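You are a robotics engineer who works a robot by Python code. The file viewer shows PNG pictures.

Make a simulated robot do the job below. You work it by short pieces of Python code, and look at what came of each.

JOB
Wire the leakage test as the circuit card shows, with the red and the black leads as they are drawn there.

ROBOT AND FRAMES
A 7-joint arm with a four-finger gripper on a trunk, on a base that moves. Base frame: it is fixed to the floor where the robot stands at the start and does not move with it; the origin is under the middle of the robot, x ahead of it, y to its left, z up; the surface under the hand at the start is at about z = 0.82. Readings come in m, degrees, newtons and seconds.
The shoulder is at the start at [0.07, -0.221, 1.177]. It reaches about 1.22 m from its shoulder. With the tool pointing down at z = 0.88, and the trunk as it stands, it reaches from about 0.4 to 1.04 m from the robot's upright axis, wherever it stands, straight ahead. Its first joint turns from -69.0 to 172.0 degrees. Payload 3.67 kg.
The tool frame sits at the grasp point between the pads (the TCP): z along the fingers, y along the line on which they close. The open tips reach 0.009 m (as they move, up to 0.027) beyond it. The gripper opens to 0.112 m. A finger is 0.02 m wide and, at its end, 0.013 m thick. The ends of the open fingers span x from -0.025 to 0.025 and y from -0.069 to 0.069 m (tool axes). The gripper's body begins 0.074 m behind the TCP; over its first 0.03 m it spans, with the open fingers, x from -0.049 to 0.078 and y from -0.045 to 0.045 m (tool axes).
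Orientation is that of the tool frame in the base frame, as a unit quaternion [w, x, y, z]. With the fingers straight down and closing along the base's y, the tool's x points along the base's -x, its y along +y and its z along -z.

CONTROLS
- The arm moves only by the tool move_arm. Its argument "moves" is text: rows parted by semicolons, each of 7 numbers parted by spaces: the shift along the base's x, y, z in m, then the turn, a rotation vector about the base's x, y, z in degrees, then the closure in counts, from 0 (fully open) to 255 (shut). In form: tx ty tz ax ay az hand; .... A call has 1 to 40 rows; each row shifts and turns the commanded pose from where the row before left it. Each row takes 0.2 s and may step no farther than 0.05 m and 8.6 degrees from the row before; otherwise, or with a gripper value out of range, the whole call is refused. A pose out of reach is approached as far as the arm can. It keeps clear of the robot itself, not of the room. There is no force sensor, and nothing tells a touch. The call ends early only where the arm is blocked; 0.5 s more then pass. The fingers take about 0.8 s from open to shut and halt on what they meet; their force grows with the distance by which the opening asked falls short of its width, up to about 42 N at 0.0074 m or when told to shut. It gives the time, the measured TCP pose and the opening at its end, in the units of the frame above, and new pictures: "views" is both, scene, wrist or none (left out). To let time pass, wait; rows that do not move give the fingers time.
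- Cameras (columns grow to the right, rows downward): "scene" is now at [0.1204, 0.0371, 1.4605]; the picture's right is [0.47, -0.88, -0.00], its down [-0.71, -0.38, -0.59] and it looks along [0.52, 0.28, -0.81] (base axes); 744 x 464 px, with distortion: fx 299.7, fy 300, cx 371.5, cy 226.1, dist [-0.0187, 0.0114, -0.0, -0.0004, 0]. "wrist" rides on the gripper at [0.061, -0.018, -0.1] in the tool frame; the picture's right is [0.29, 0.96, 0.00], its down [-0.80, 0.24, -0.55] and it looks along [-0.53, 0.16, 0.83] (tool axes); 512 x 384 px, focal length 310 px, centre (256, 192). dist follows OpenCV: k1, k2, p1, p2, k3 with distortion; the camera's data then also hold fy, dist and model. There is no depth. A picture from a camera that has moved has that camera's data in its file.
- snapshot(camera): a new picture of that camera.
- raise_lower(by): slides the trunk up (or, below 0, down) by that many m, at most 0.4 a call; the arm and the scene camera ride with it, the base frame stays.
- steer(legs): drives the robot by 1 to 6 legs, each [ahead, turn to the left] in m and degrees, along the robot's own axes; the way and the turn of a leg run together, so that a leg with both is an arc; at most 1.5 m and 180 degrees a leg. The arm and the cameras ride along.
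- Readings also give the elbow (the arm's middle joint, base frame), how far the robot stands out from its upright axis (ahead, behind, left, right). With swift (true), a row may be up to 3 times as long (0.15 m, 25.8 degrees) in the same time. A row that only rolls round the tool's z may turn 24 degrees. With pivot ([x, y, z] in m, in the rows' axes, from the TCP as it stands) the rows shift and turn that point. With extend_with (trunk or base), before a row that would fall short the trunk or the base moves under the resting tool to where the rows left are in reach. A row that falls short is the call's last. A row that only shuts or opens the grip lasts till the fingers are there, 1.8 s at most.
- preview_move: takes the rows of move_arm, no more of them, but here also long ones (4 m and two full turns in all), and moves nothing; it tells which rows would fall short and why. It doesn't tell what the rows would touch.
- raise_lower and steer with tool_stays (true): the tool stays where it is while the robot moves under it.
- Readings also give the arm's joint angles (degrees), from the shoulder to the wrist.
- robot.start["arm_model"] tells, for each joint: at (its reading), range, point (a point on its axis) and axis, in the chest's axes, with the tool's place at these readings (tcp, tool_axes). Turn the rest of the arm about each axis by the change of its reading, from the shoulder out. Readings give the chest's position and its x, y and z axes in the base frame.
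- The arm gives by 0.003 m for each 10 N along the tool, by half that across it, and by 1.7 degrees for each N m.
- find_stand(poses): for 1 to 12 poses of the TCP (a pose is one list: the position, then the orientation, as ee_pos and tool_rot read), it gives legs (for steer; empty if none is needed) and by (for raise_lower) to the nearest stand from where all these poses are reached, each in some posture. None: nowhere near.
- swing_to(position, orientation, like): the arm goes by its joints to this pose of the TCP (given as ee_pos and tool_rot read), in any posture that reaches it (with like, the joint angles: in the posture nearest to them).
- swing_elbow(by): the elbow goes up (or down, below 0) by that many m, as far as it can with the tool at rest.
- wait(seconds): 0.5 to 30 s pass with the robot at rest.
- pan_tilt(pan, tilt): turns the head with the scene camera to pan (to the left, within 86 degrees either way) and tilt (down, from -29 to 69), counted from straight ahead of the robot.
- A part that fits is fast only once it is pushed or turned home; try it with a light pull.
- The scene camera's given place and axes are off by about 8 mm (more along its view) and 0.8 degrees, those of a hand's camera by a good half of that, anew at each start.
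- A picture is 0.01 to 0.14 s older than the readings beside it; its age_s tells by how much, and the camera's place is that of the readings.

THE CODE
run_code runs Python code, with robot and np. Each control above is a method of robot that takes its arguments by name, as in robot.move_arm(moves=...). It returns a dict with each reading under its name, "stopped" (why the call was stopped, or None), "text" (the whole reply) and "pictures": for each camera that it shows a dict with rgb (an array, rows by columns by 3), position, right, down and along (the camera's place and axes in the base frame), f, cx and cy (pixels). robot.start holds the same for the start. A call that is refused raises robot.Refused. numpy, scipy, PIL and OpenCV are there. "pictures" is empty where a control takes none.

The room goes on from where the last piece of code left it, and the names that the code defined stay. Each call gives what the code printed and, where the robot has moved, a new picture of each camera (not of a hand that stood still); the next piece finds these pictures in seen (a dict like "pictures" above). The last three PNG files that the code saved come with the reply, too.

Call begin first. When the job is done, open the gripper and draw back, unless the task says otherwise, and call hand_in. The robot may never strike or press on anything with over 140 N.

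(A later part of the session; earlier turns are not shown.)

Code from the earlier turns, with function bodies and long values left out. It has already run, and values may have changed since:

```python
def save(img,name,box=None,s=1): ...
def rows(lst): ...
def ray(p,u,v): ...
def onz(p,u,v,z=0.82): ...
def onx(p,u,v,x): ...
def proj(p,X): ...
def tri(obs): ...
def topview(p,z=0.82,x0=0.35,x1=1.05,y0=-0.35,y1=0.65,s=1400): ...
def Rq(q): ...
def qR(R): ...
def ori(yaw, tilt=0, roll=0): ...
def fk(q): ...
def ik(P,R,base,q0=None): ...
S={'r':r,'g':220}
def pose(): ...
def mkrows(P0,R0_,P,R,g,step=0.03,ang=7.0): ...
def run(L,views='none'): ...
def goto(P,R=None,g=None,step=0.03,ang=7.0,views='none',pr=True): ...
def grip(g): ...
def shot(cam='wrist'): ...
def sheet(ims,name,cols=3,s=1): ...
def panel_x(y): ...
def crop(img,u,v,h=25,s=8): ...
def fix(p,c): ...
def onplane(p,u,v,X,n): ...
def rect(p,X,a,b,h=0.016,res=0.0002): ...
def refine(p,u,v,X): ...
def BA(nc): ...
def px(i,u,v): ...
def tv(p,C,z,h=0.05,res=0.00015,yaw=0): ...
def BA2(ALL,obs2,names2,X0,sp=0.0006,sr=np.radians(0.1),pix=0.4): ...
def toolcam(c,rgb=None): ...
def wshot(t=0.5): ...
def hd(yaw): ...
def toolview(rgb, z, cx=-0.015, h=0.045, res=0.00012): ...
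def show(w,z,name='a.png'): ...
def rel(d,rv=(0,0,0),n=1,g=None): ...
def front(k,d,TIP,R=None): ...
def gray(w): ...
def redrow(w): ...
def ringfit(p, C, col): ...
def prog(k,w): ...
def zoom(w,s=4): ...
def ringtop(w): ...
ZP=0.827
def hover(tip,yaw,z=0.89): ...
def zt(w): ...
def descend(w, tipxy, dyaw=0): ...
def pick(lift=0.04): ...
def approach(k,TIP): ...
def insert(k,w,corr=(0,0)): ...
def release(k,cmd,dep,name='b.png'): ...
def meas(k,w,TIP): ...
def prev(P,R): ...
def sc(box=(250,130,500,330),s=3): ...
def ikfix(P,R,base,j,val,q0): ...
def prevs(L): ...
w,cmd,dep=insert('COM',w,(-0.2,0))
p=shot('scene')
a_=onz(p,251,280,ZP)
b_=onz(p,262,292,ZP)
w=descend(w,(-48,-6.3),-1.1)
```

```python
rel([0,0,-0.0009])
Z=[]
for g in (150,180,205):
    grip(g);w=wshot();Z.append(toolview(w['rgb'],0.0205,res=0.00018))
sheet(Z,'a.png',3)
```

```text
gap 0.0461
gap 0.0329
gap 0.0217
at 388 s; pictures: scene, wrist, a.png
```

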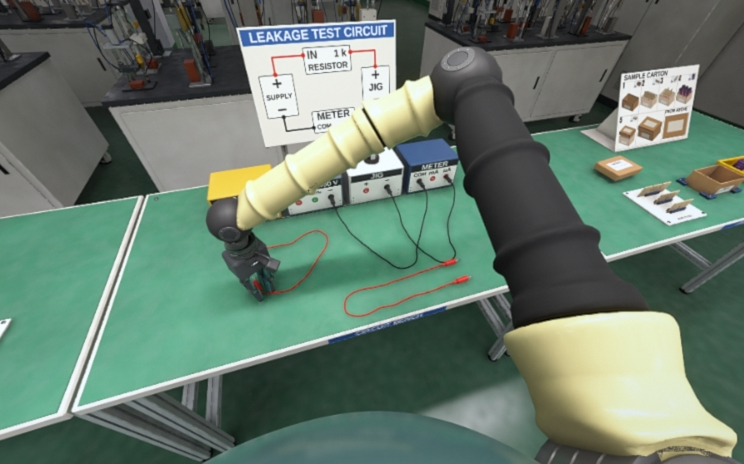

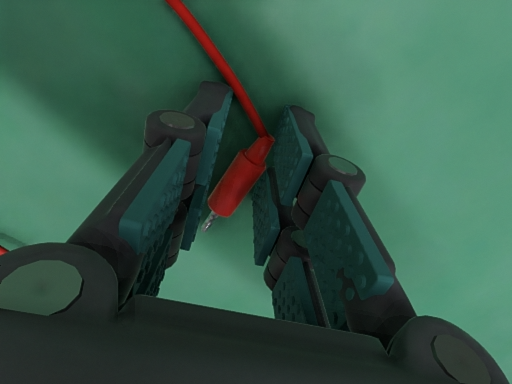

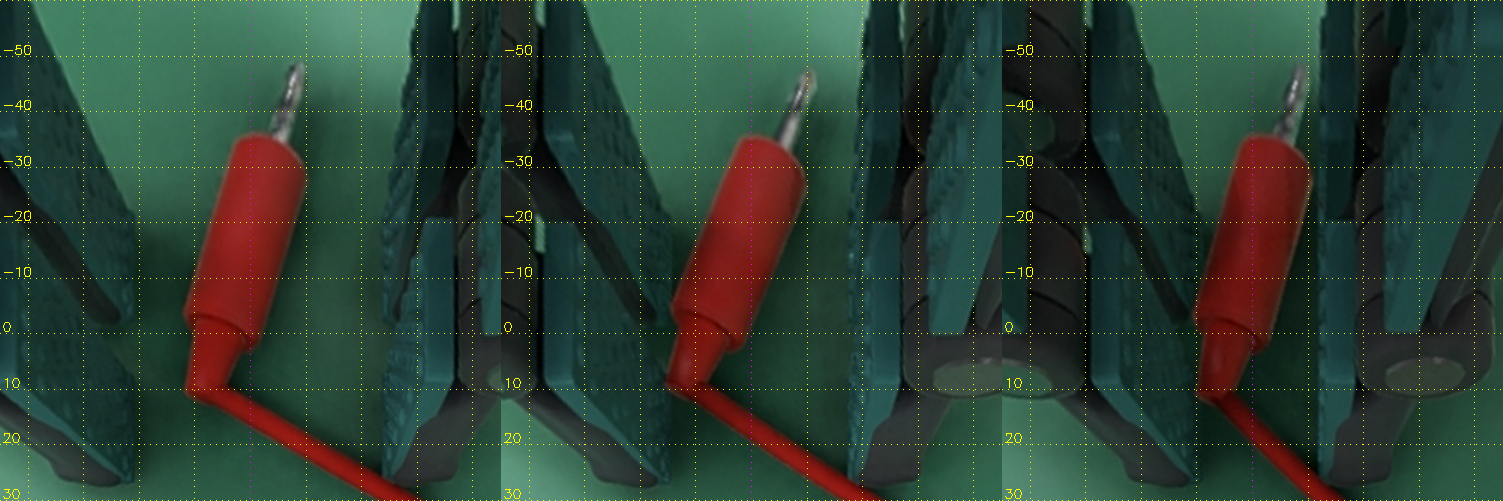

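```python
grip(215)
zs=[zt(wshot())];grip(255);w=wshot();zs.append(zt(w));za=np.mean(zs)-ZP;print(za);show(w,za,'b.png')
rel([0,0,0.04],n=4);w=wshot();print(S['r']['finger_gap']);show(w,za)
```

```text
gap 0.0175
gap 0.013
0.02006227827205409
0.013
at 392 s; pictures: scene, wrist, b.png, a.png
```

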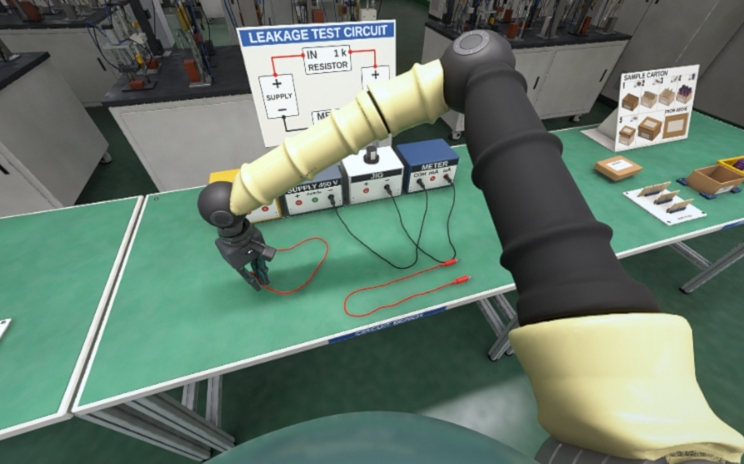

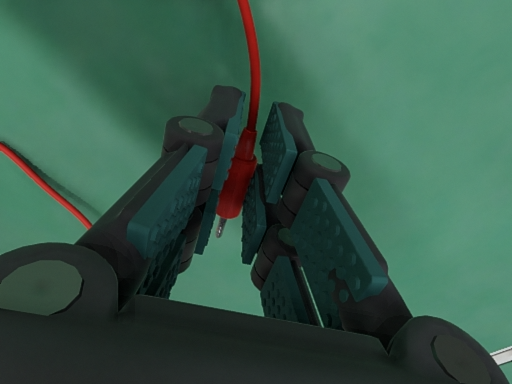

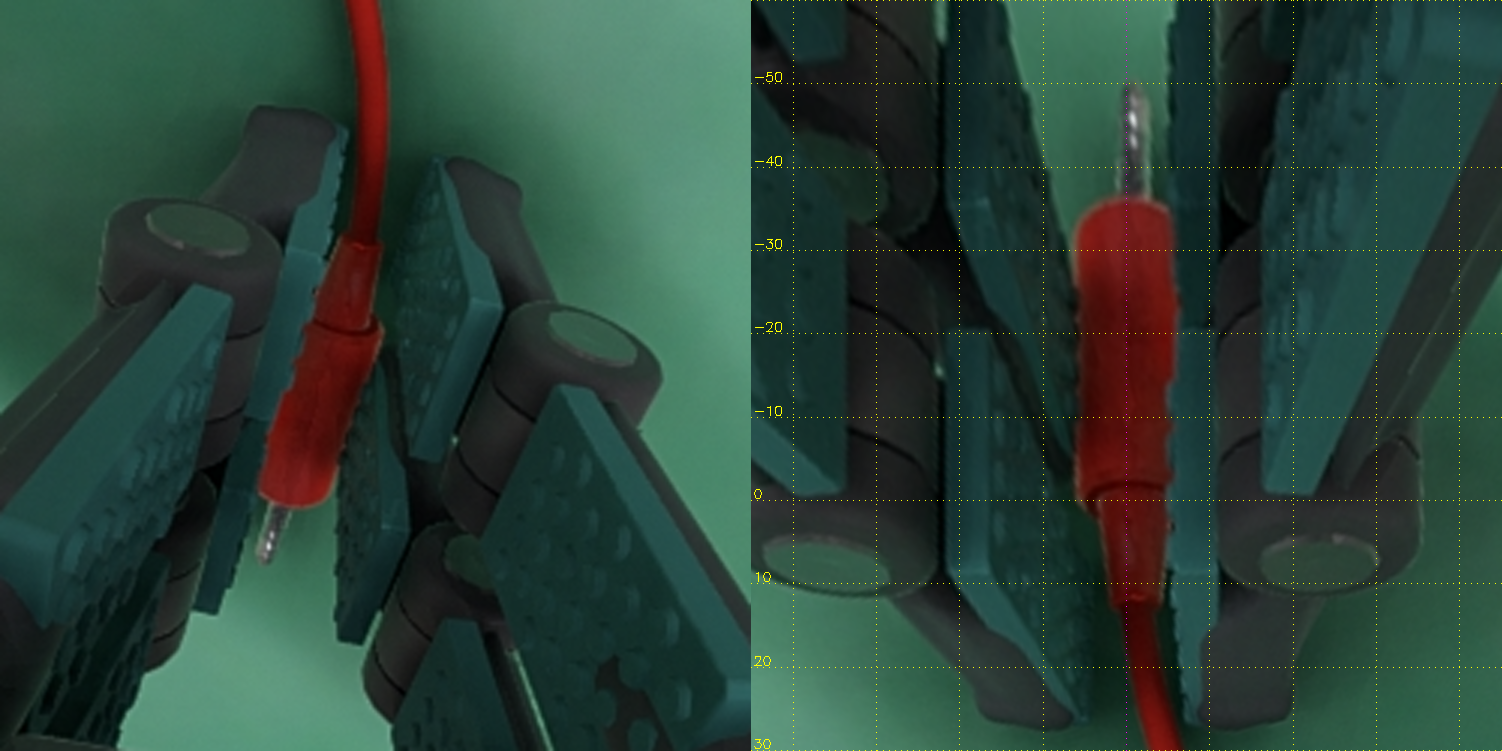

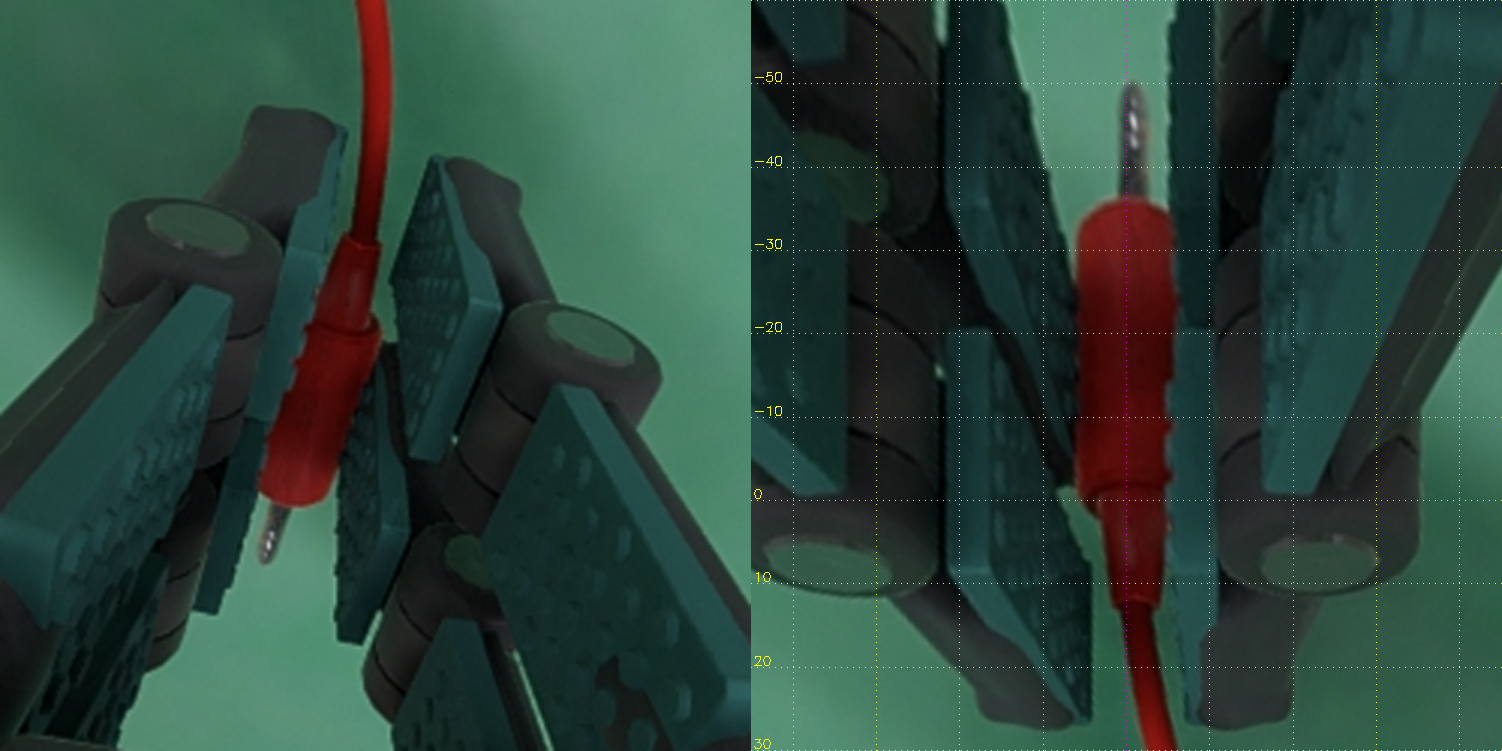

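```python
TIP=np.array([-0.0497,-0.0008,0.0202])
goto([0.73,0.42,0.98],ori(20),step=0.02)
goto([0.82,0.33,0.98],ori(0),step=0.02)
w=approach('S+',TIP)
```

```text
at [0.7303 0.4192 0.9801] err [ 0.3 -0.8  0.1] [-0.13  0.09 -0.3 ] gap 0.013 q [113.6, 16.9, 66.5, 108.2, 107.7, 68.5, -123.0]
at [0.8223 0.3309 0.9798] err [ 2.3  0.9 -0.2] [ 0.11 -0.23  0.34] gap 0.013 q [112.9, 22.0, 63.0, 99.4, 109.0, 69.8, -118.0]
at [0.8668 0.2828 0.9369] err [-1.3 -0.7  2.1] [-0.22  0.12 -0.3 ] gap 0.013 q [109.4, 23.2, 60.5, 93.5, 107.6, 68.6, -118.8]
at [0.8803 0.2836 0.8928] err [-0.7  1.3 -2. ] [ 0.11 -0.01  0.16] gap 0.013 q [106.2, 22.1, 59.6, 90.9, 106.0, 66.4, -120.2]
S+: ahead 22.9 left -0.9 up 2.1 | r 10.40 n 54 | ring-vs-map [0.  0.3 0.3] gap 0.0130
S+: ahead 9.0 left 0.4 up 0.3 | r 10.42 n 49 | ring-vs-map [0.1 0.7 0.4] gap 0.0127
S+: ahead 2.7 left 0.4 up 0.4 | r 10.48 n 38 | ring-vs-map [0.  0.2 1.1] gap 0.0127
at 401 s; pictures: scene, wrist, a.png, b.png
```

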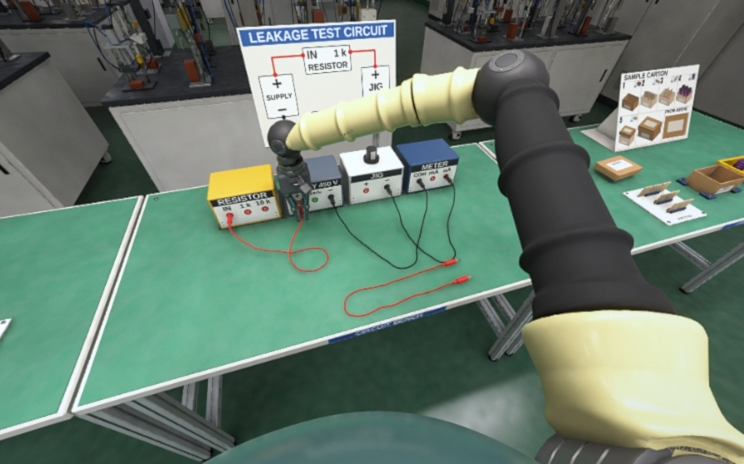

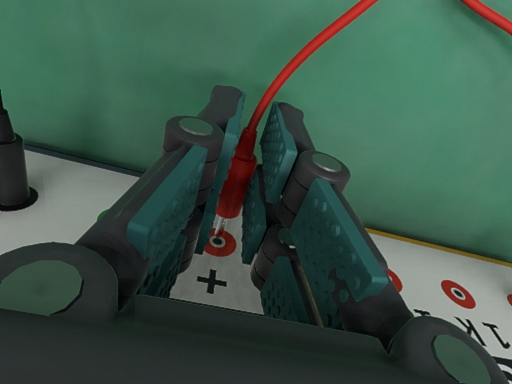

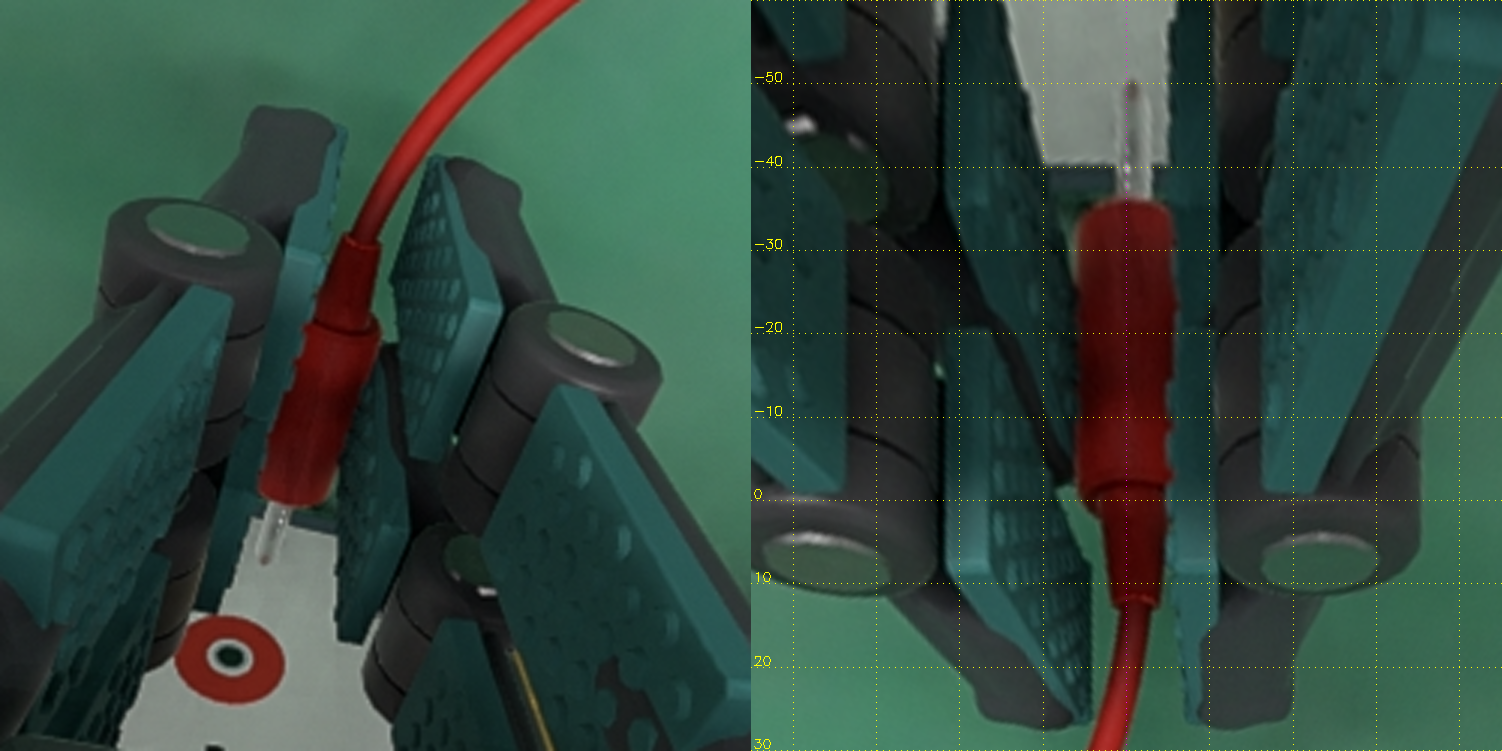

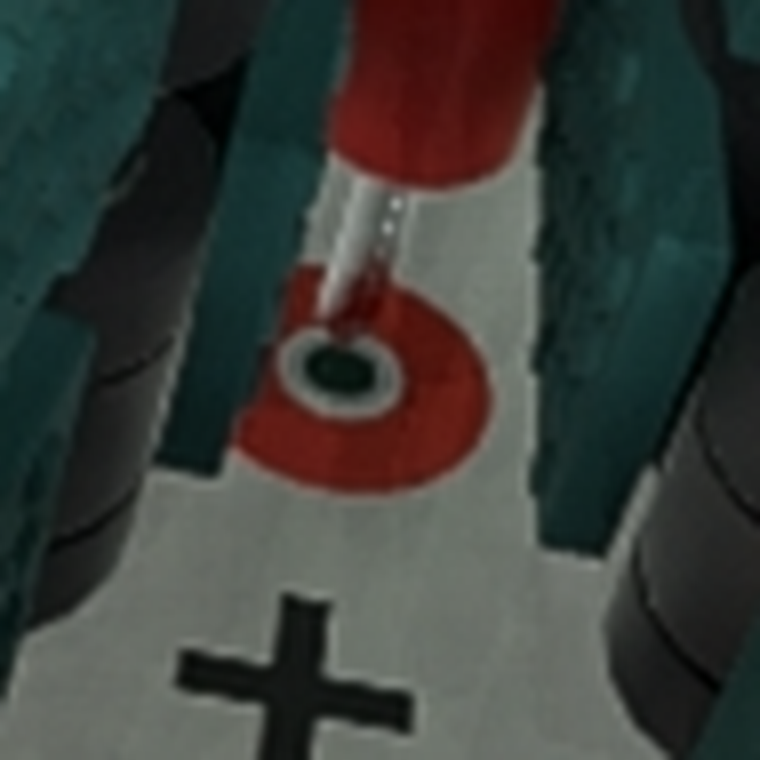

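```python
w,cmd,dep=insert('S+',w,(0.3,0.4))
```

```text
by readings: depth -2.7 left 0.1 up -0.7 gap 0.0127
  by readings: depth 0.5 left 0.1 up -0.1 gap 0.0127
  by readings: depth 2.7 left 0.6 up -0.3 gap 0.0127
  by readings: depth 5.4 left 0.1 up 0.1 gap 0.0127
  by readings: depth 9.2 left 0.2 up -0.4 gap 0.0127
  by readings: depth 11.7 left -0.5 up 0.0 gap 0.0127
  by readings: depth 13.6 left 0.3 up 0.1 gap 0.0127
  by readings: depth 17.0 left 0.0 up -0.5 gap 0.0127
  by readings: depth 18.6 left 0.1 up -0.1 gap 0.0127
  by readings: depth 18.3 left -0.0 up -0.3 gap 0.0127
cmd 0.02527961058007846 dep 0.01827267521039041 [-39.8 -58.2] [-0.006, 0.043, 0.999, 0.001]
at 410 s; pictures: scene, wrist, a.png
```

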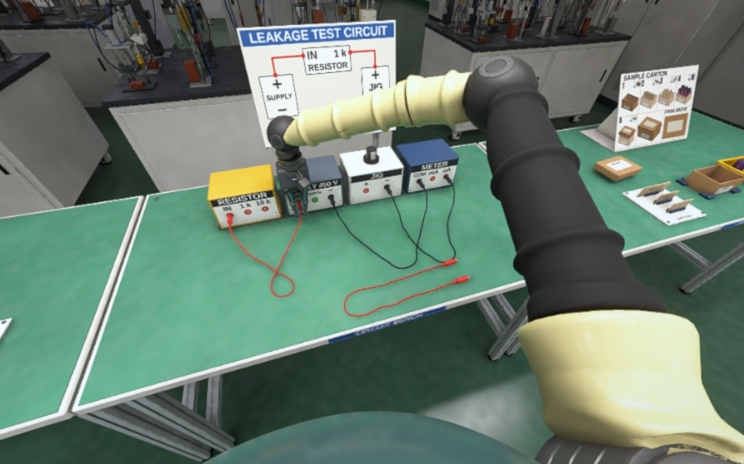

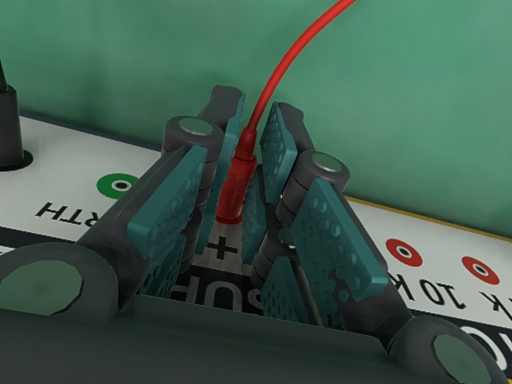

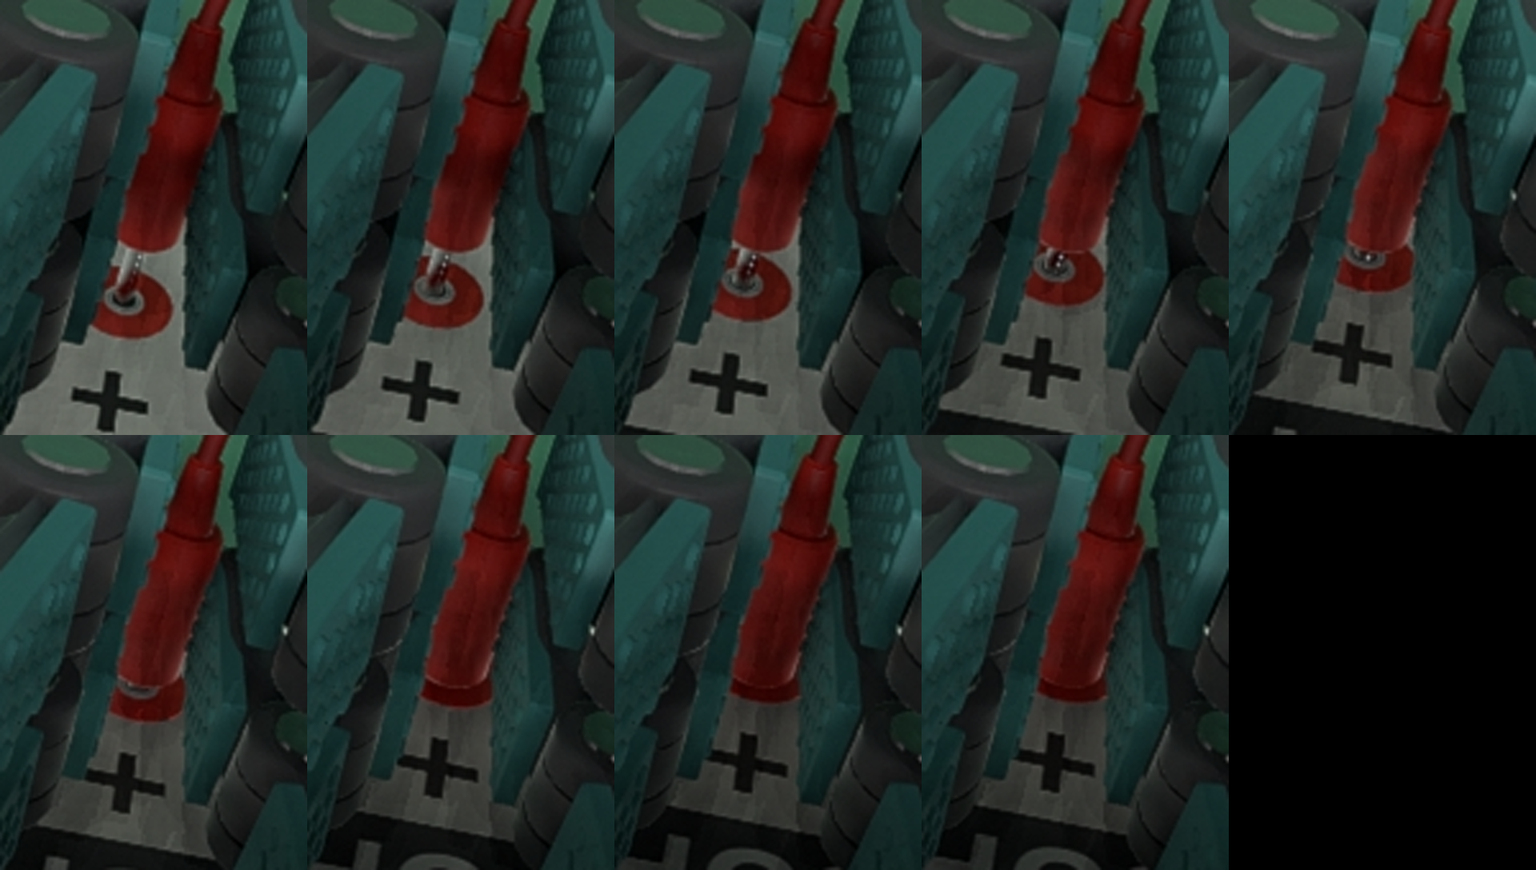

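```python
release('S+',cmd,dep)
goto([0.72,0.12,0.98],ori(-50),g=165)
goto([0.615,-0.02,0.95],ori(-90))
w,zz=hover((0.613,-0.072),-90)
```

```text
by readings: depth 17.9 left -0.2 up -0.8 gap 0.0127
pull [-39.9 -58.9] [0.0, 0.046, 0.999, 0.002]
  by readings: depth 18.2 left -0.6 up -0.6 gap 0.0127
gap 0.0301
at [0.7204 0.12   0.98  ] err [0.4 0.  0. ] [-0.01  0.26  0.2 ] gap 0.0396 q [123.9, 45.0, 50.6, 117.2, 105.8, 67.9, -75.9]
at [ 0.6141 -0.0181  0.9491] err [-0.9  1.9 -0.9] [ 0.    0.   -0.08] gap 0.0396 q [134.2, 65.8, 37.6, 127.7, 97.0, 71.5, -43.7]
at [ 0.6141 -0.0216  0.8903] err [1.1 0.4 0.3] [ 0.08  0.08 -0.08] gap 0.0396 q [128.0, 65.2, 36.4, 126.9, 91.6, 66.7, -42.3]
plane z 0.06288562428395839
at 422 s; pictures: scene, wrist, b.png, a.png
```

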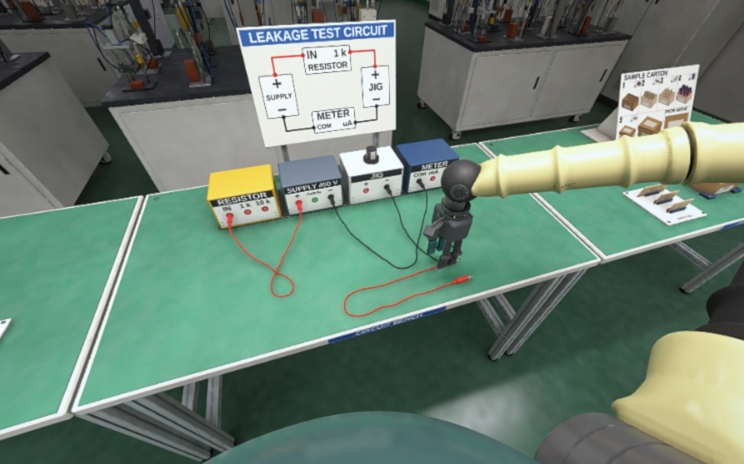

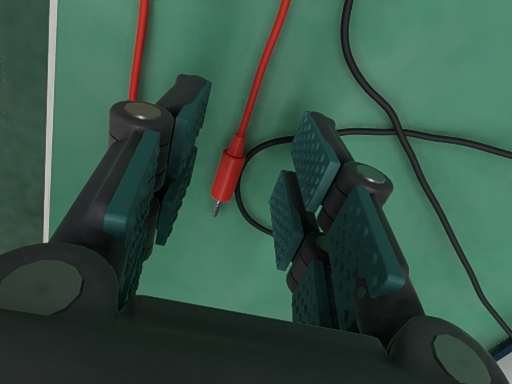

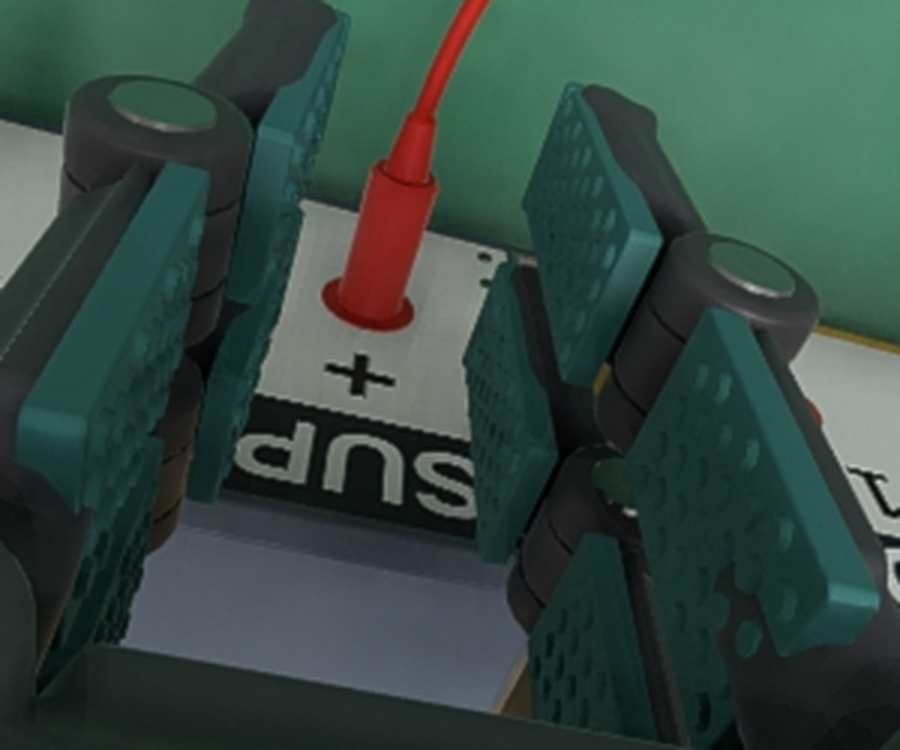

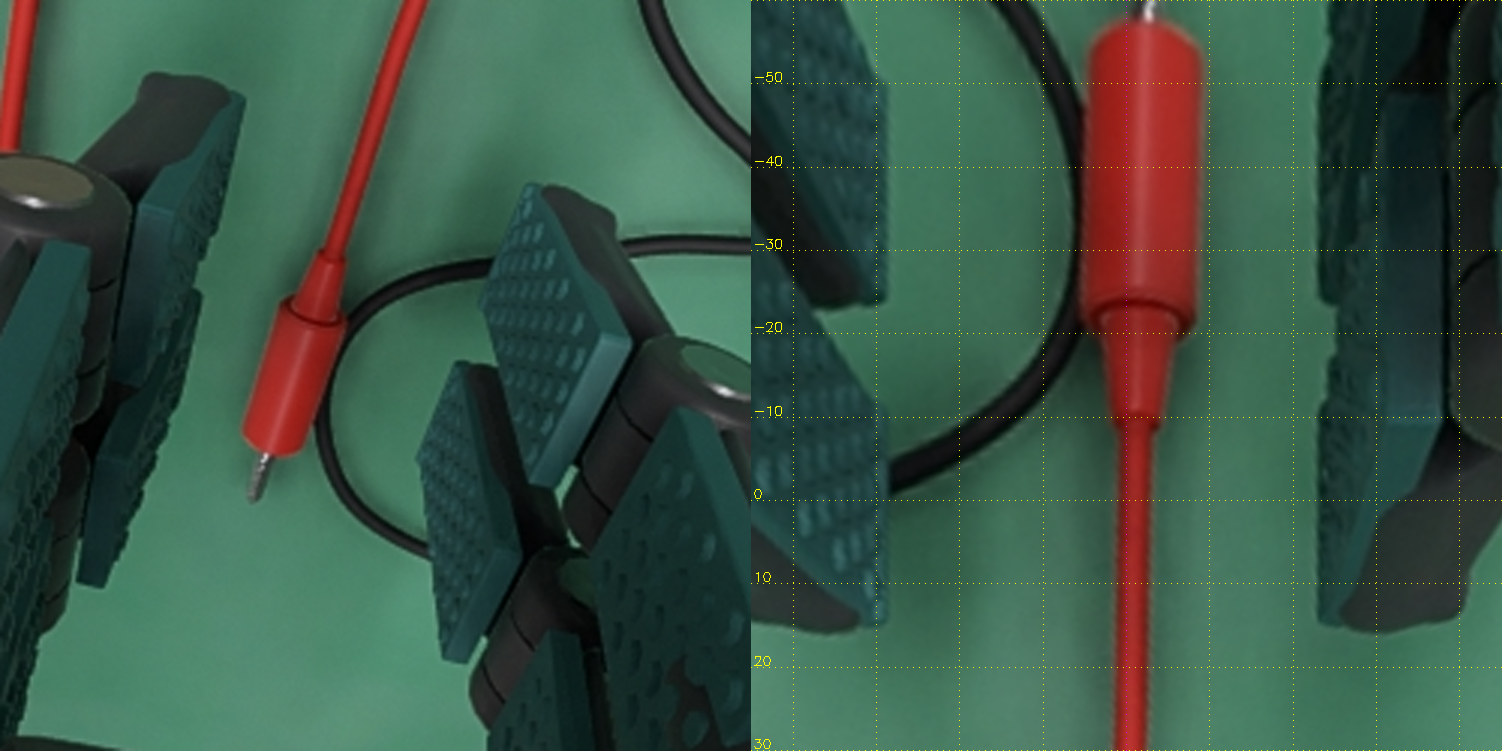

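```python
for nm,(u,v) in dict(a=(348,5),b=(345,45),c=(360,80),d=(395,118),r1=(286,2),r2=(255,90),tail=(241,135),tip=(214,216),near=(143,3),B1=(290,139),B2=(360,131)).items(): print(nm,np.round(onz(w,u,v,0.823),3))
goto([0.614,0.09,0.93],ori(-90),g=0)
w=wshot();save(tv(w,(0.63,0.05),0.823,h=0.12,res=0.00024),'a.png')
```

```text
a [0.644 0.043 0.823]
b [0.65  0.027 0.823]
c [0.665 0.014 0.823]
d [0.694 0.001 0.823]
r1 [0.616 0.036 0.823]
r2 [ 0.614 -0.007  0.823]
tail [ 0.613 -0.034  0.823]
tip [ 0.611 -0.097  0.823]
near [0.552 0.016 0.823]
B1 [ 0.642 -0.028  0.823]
B2 [ 0.679 -0.012  0.823]
at [0.6141 0.088  0.9288] err [ 0.1 -2.  -1.2] [ 0.   -0.16 -0.16] gap 0.1121 q [127.4, 53.4, 42.2, 131.4, 96.2, 64.4, -29.0]
at 423 s; pictures: scene, wrist, a.png
```

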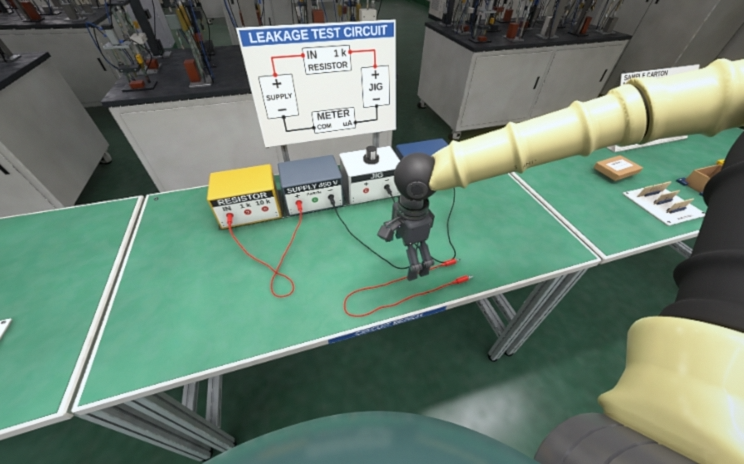

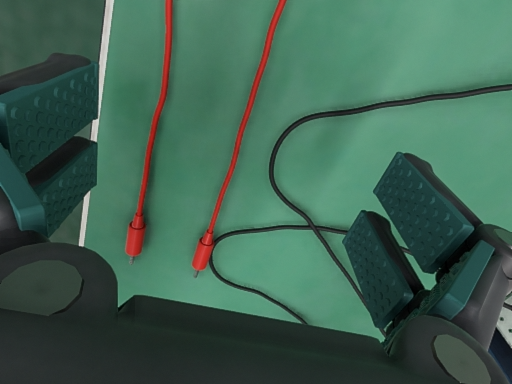

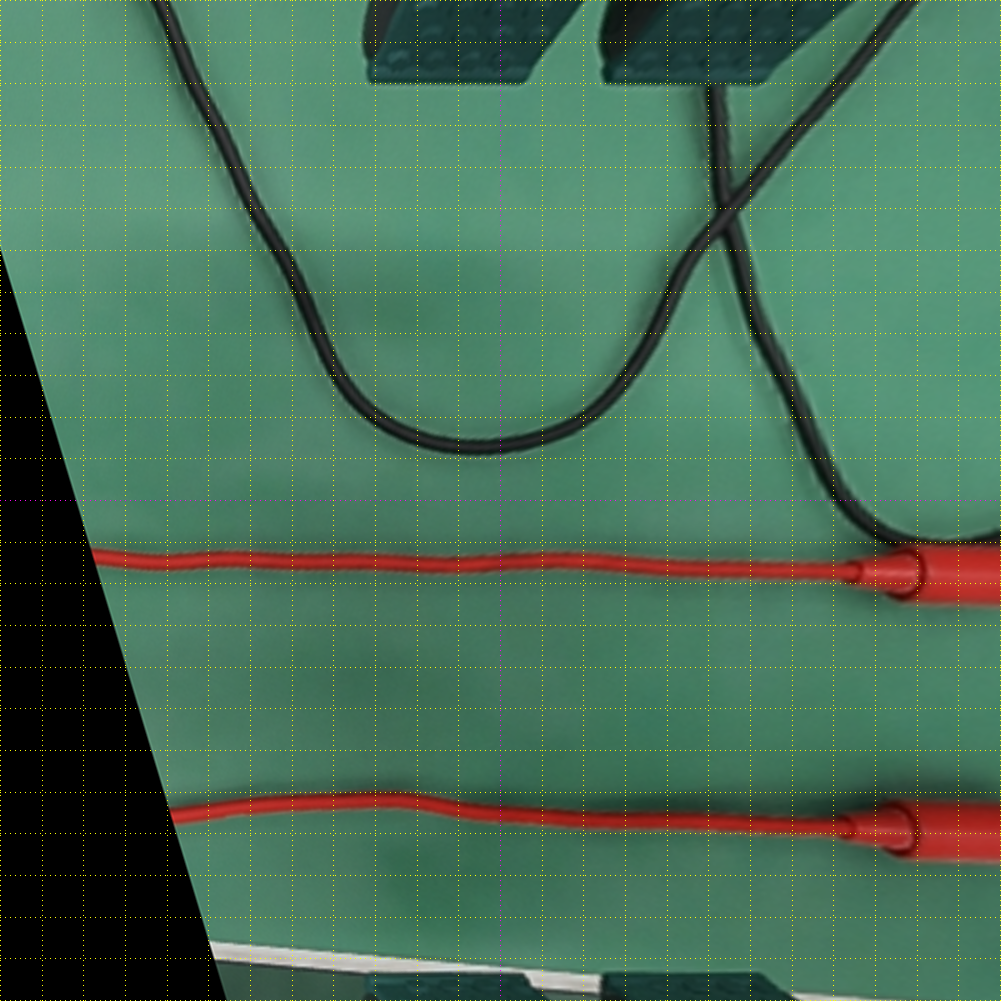

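```python
grip(205)
goto([0.614,0.013,0.88],ori(-90));w=wshot()
show(w,zt(w)-0.8225,'b.png')
rel([0,0,0.852-zt(w)],n=3);w=wshot()
rel([0,0,0.8462-zt(w)]);w=wshot();print(zt(w))
rel([0,0,-0.0007]);grip(255)
rel([0,0,0.006]);rel([-0.006,0.056,0],n=8);rel([0,0,-0.004])
grip(200);rel([0,0,0.04],n=3)
w,zz=hover((0.607,-0.041),-90)
```

```text
gap 0.0216
at [0.6131 0.012  0.883 ] err [-0.9 -1.   3. ] [0.   0.   0.32] gap 0.0216 q [126.3, 61.1, 37.1, 128.5, 91.1, 64.1, -37.7]
0.8472825088985864
gap 0.0033
gap 0.024
at [0.6085 0.0088 0.8912] err [ 1.5 -0.2  1.2] [-0.4   0.24 -0.08] gap 0.0392 q [127.6, 62.0, 36.8, 128.9, 91.7, 65.4, -37.9]
plane z 0.06406659299592377
at 439 s; pictures: scene, wrist, b.png, a.png
```

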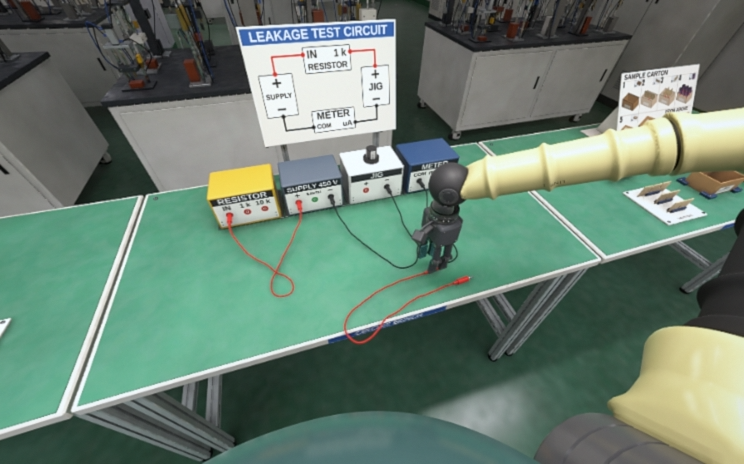

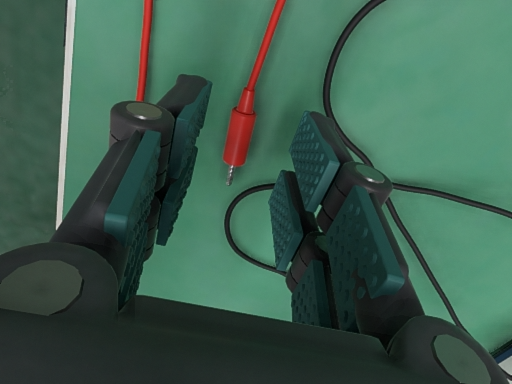

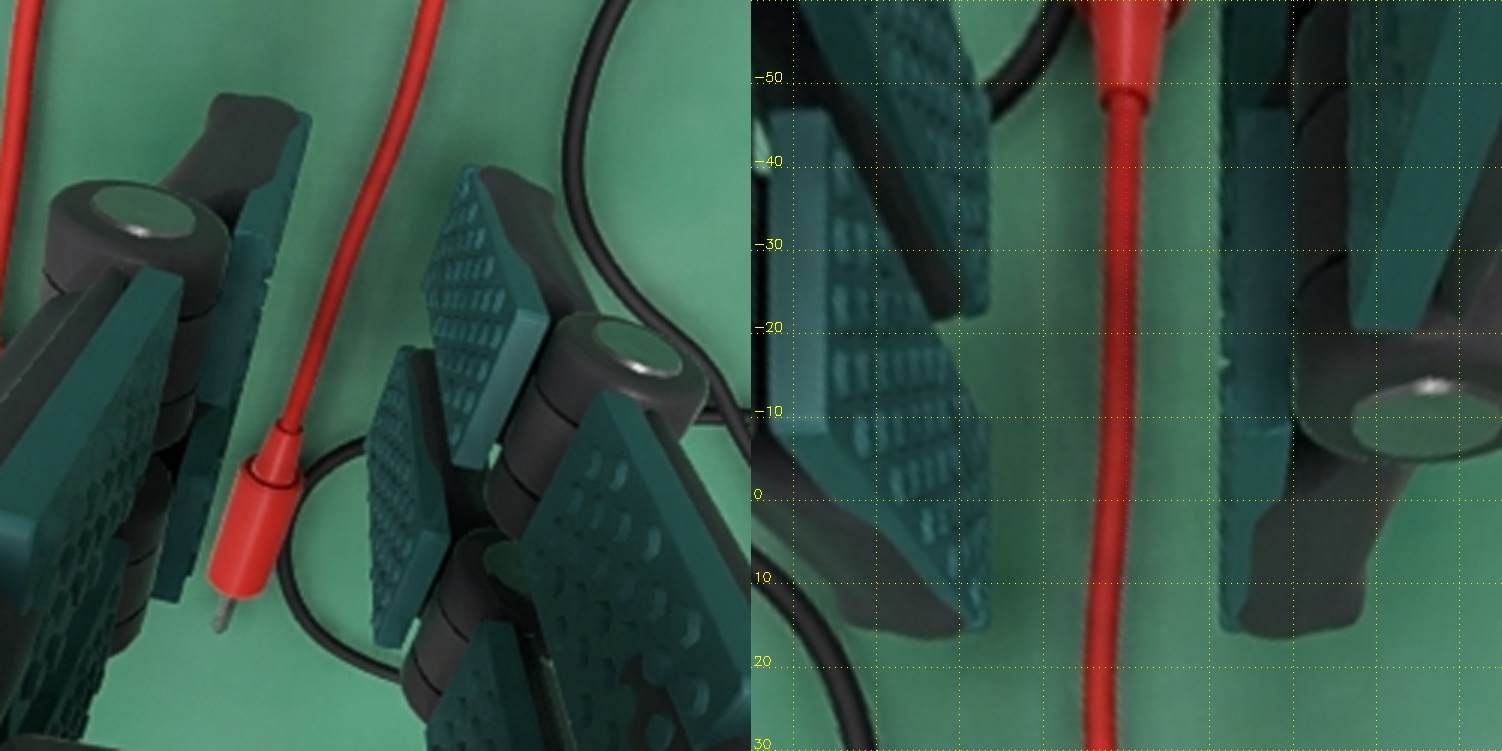

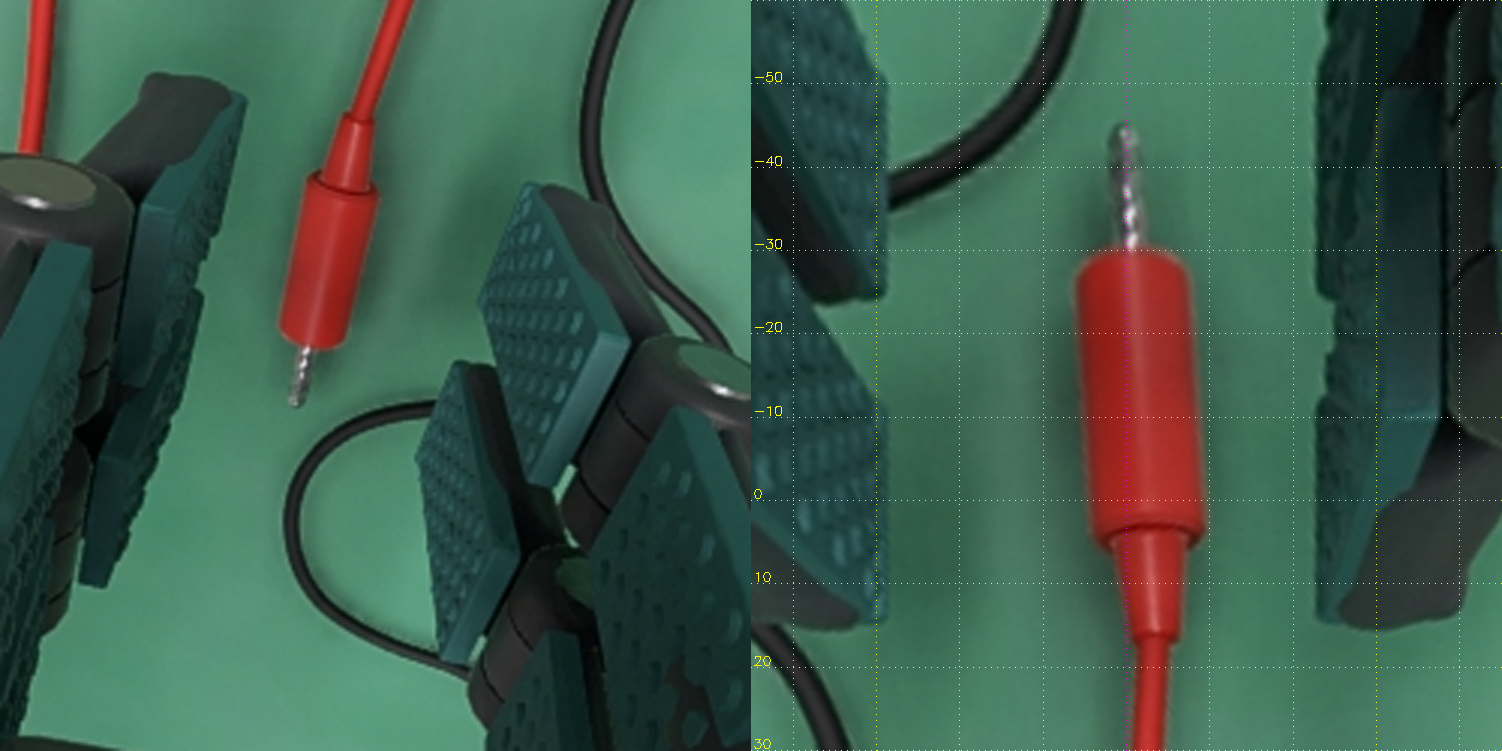

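```python
grip(187)
w=descend(w,(-45.5,0.4),3.1)
```

```text
gap 0.03
z 0.8474173263009841
at 443 s; pictures: scene, wrist, a.png
```

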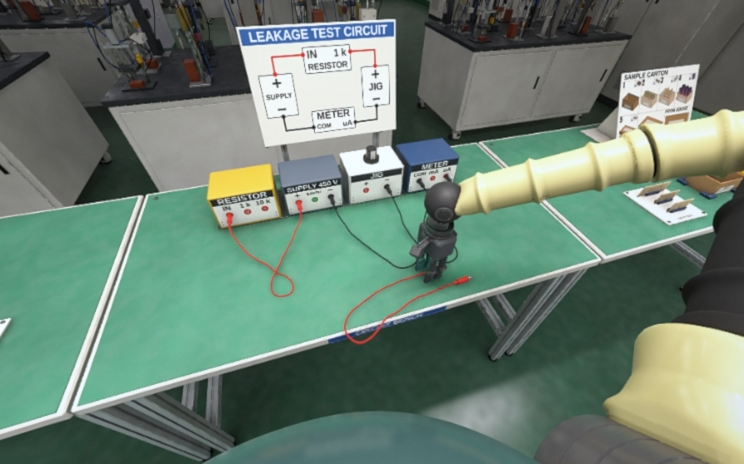

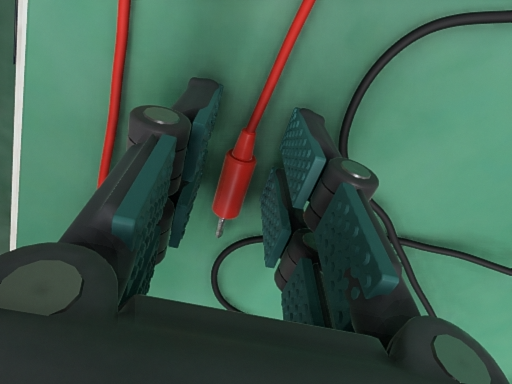

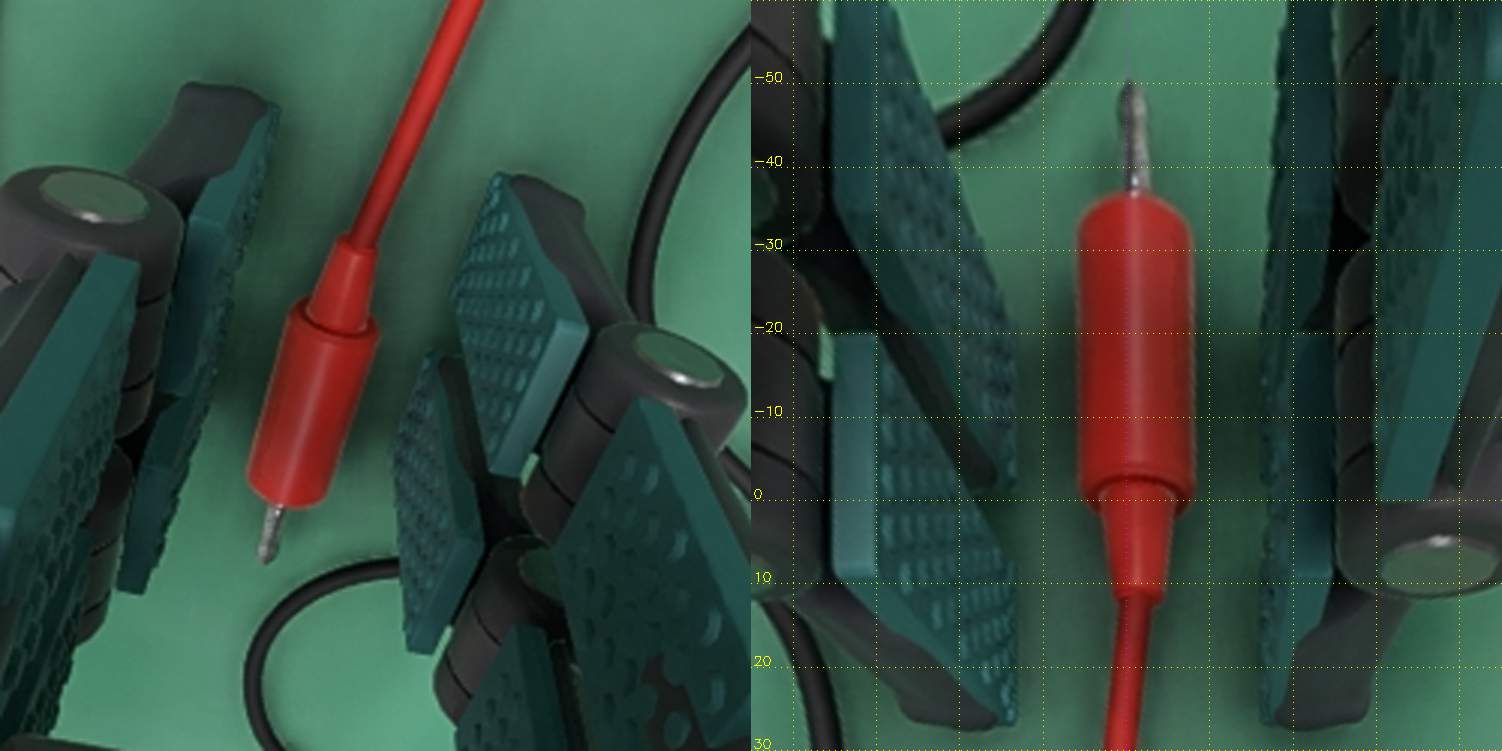

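```python
w,za=pick()
goto([0.72,0.01,0.95],ori(-70),step=0.02)
goto([0.80,0.06,0.97],ori(-40),step=0.02);wshot();a=sc((200,130,500,360),3)
goto([0.83,0.25,0.98],ori(-20),step=0.02);wshot();b=sc((200,130,500,360),3)
sheet([a,b],'b.png',2,0.85)
```

```text
gap 0.0218
gap 0.0131
axis z in tool 0.02018428499954772 [np.float64(0.8473955645923184), np.float64(0.846973005406777)]
gap 0.0131
at [0.7217 0.0093 0.9486] err [ 1.7 -0.7 -1.4] [-0.04 -0.25 -0.05] gap 0.0131 q [125.9, 53.3, 43.5, 114.8, 102.8, 67.2, -66.2]
at [0.7998 0.061  0.9703] err [-0.2  1.   0.3] [0.   0.   0.38] gap 0.0131 q [120.6, 44.4, 50.2, 104.9, 107.5, 68.9, -97.3]
at [0.8281 0.2525 0.981 ] err [-1.9  2.5  1. ] [-0.25 -0.07 -0.28] gap 0.0131 q [116.1, 27.5, 58.1, 100.5, 110.4, 68.4, -103.8]
at 454 s; pictures: scene, wrist, a.png, b.png
```

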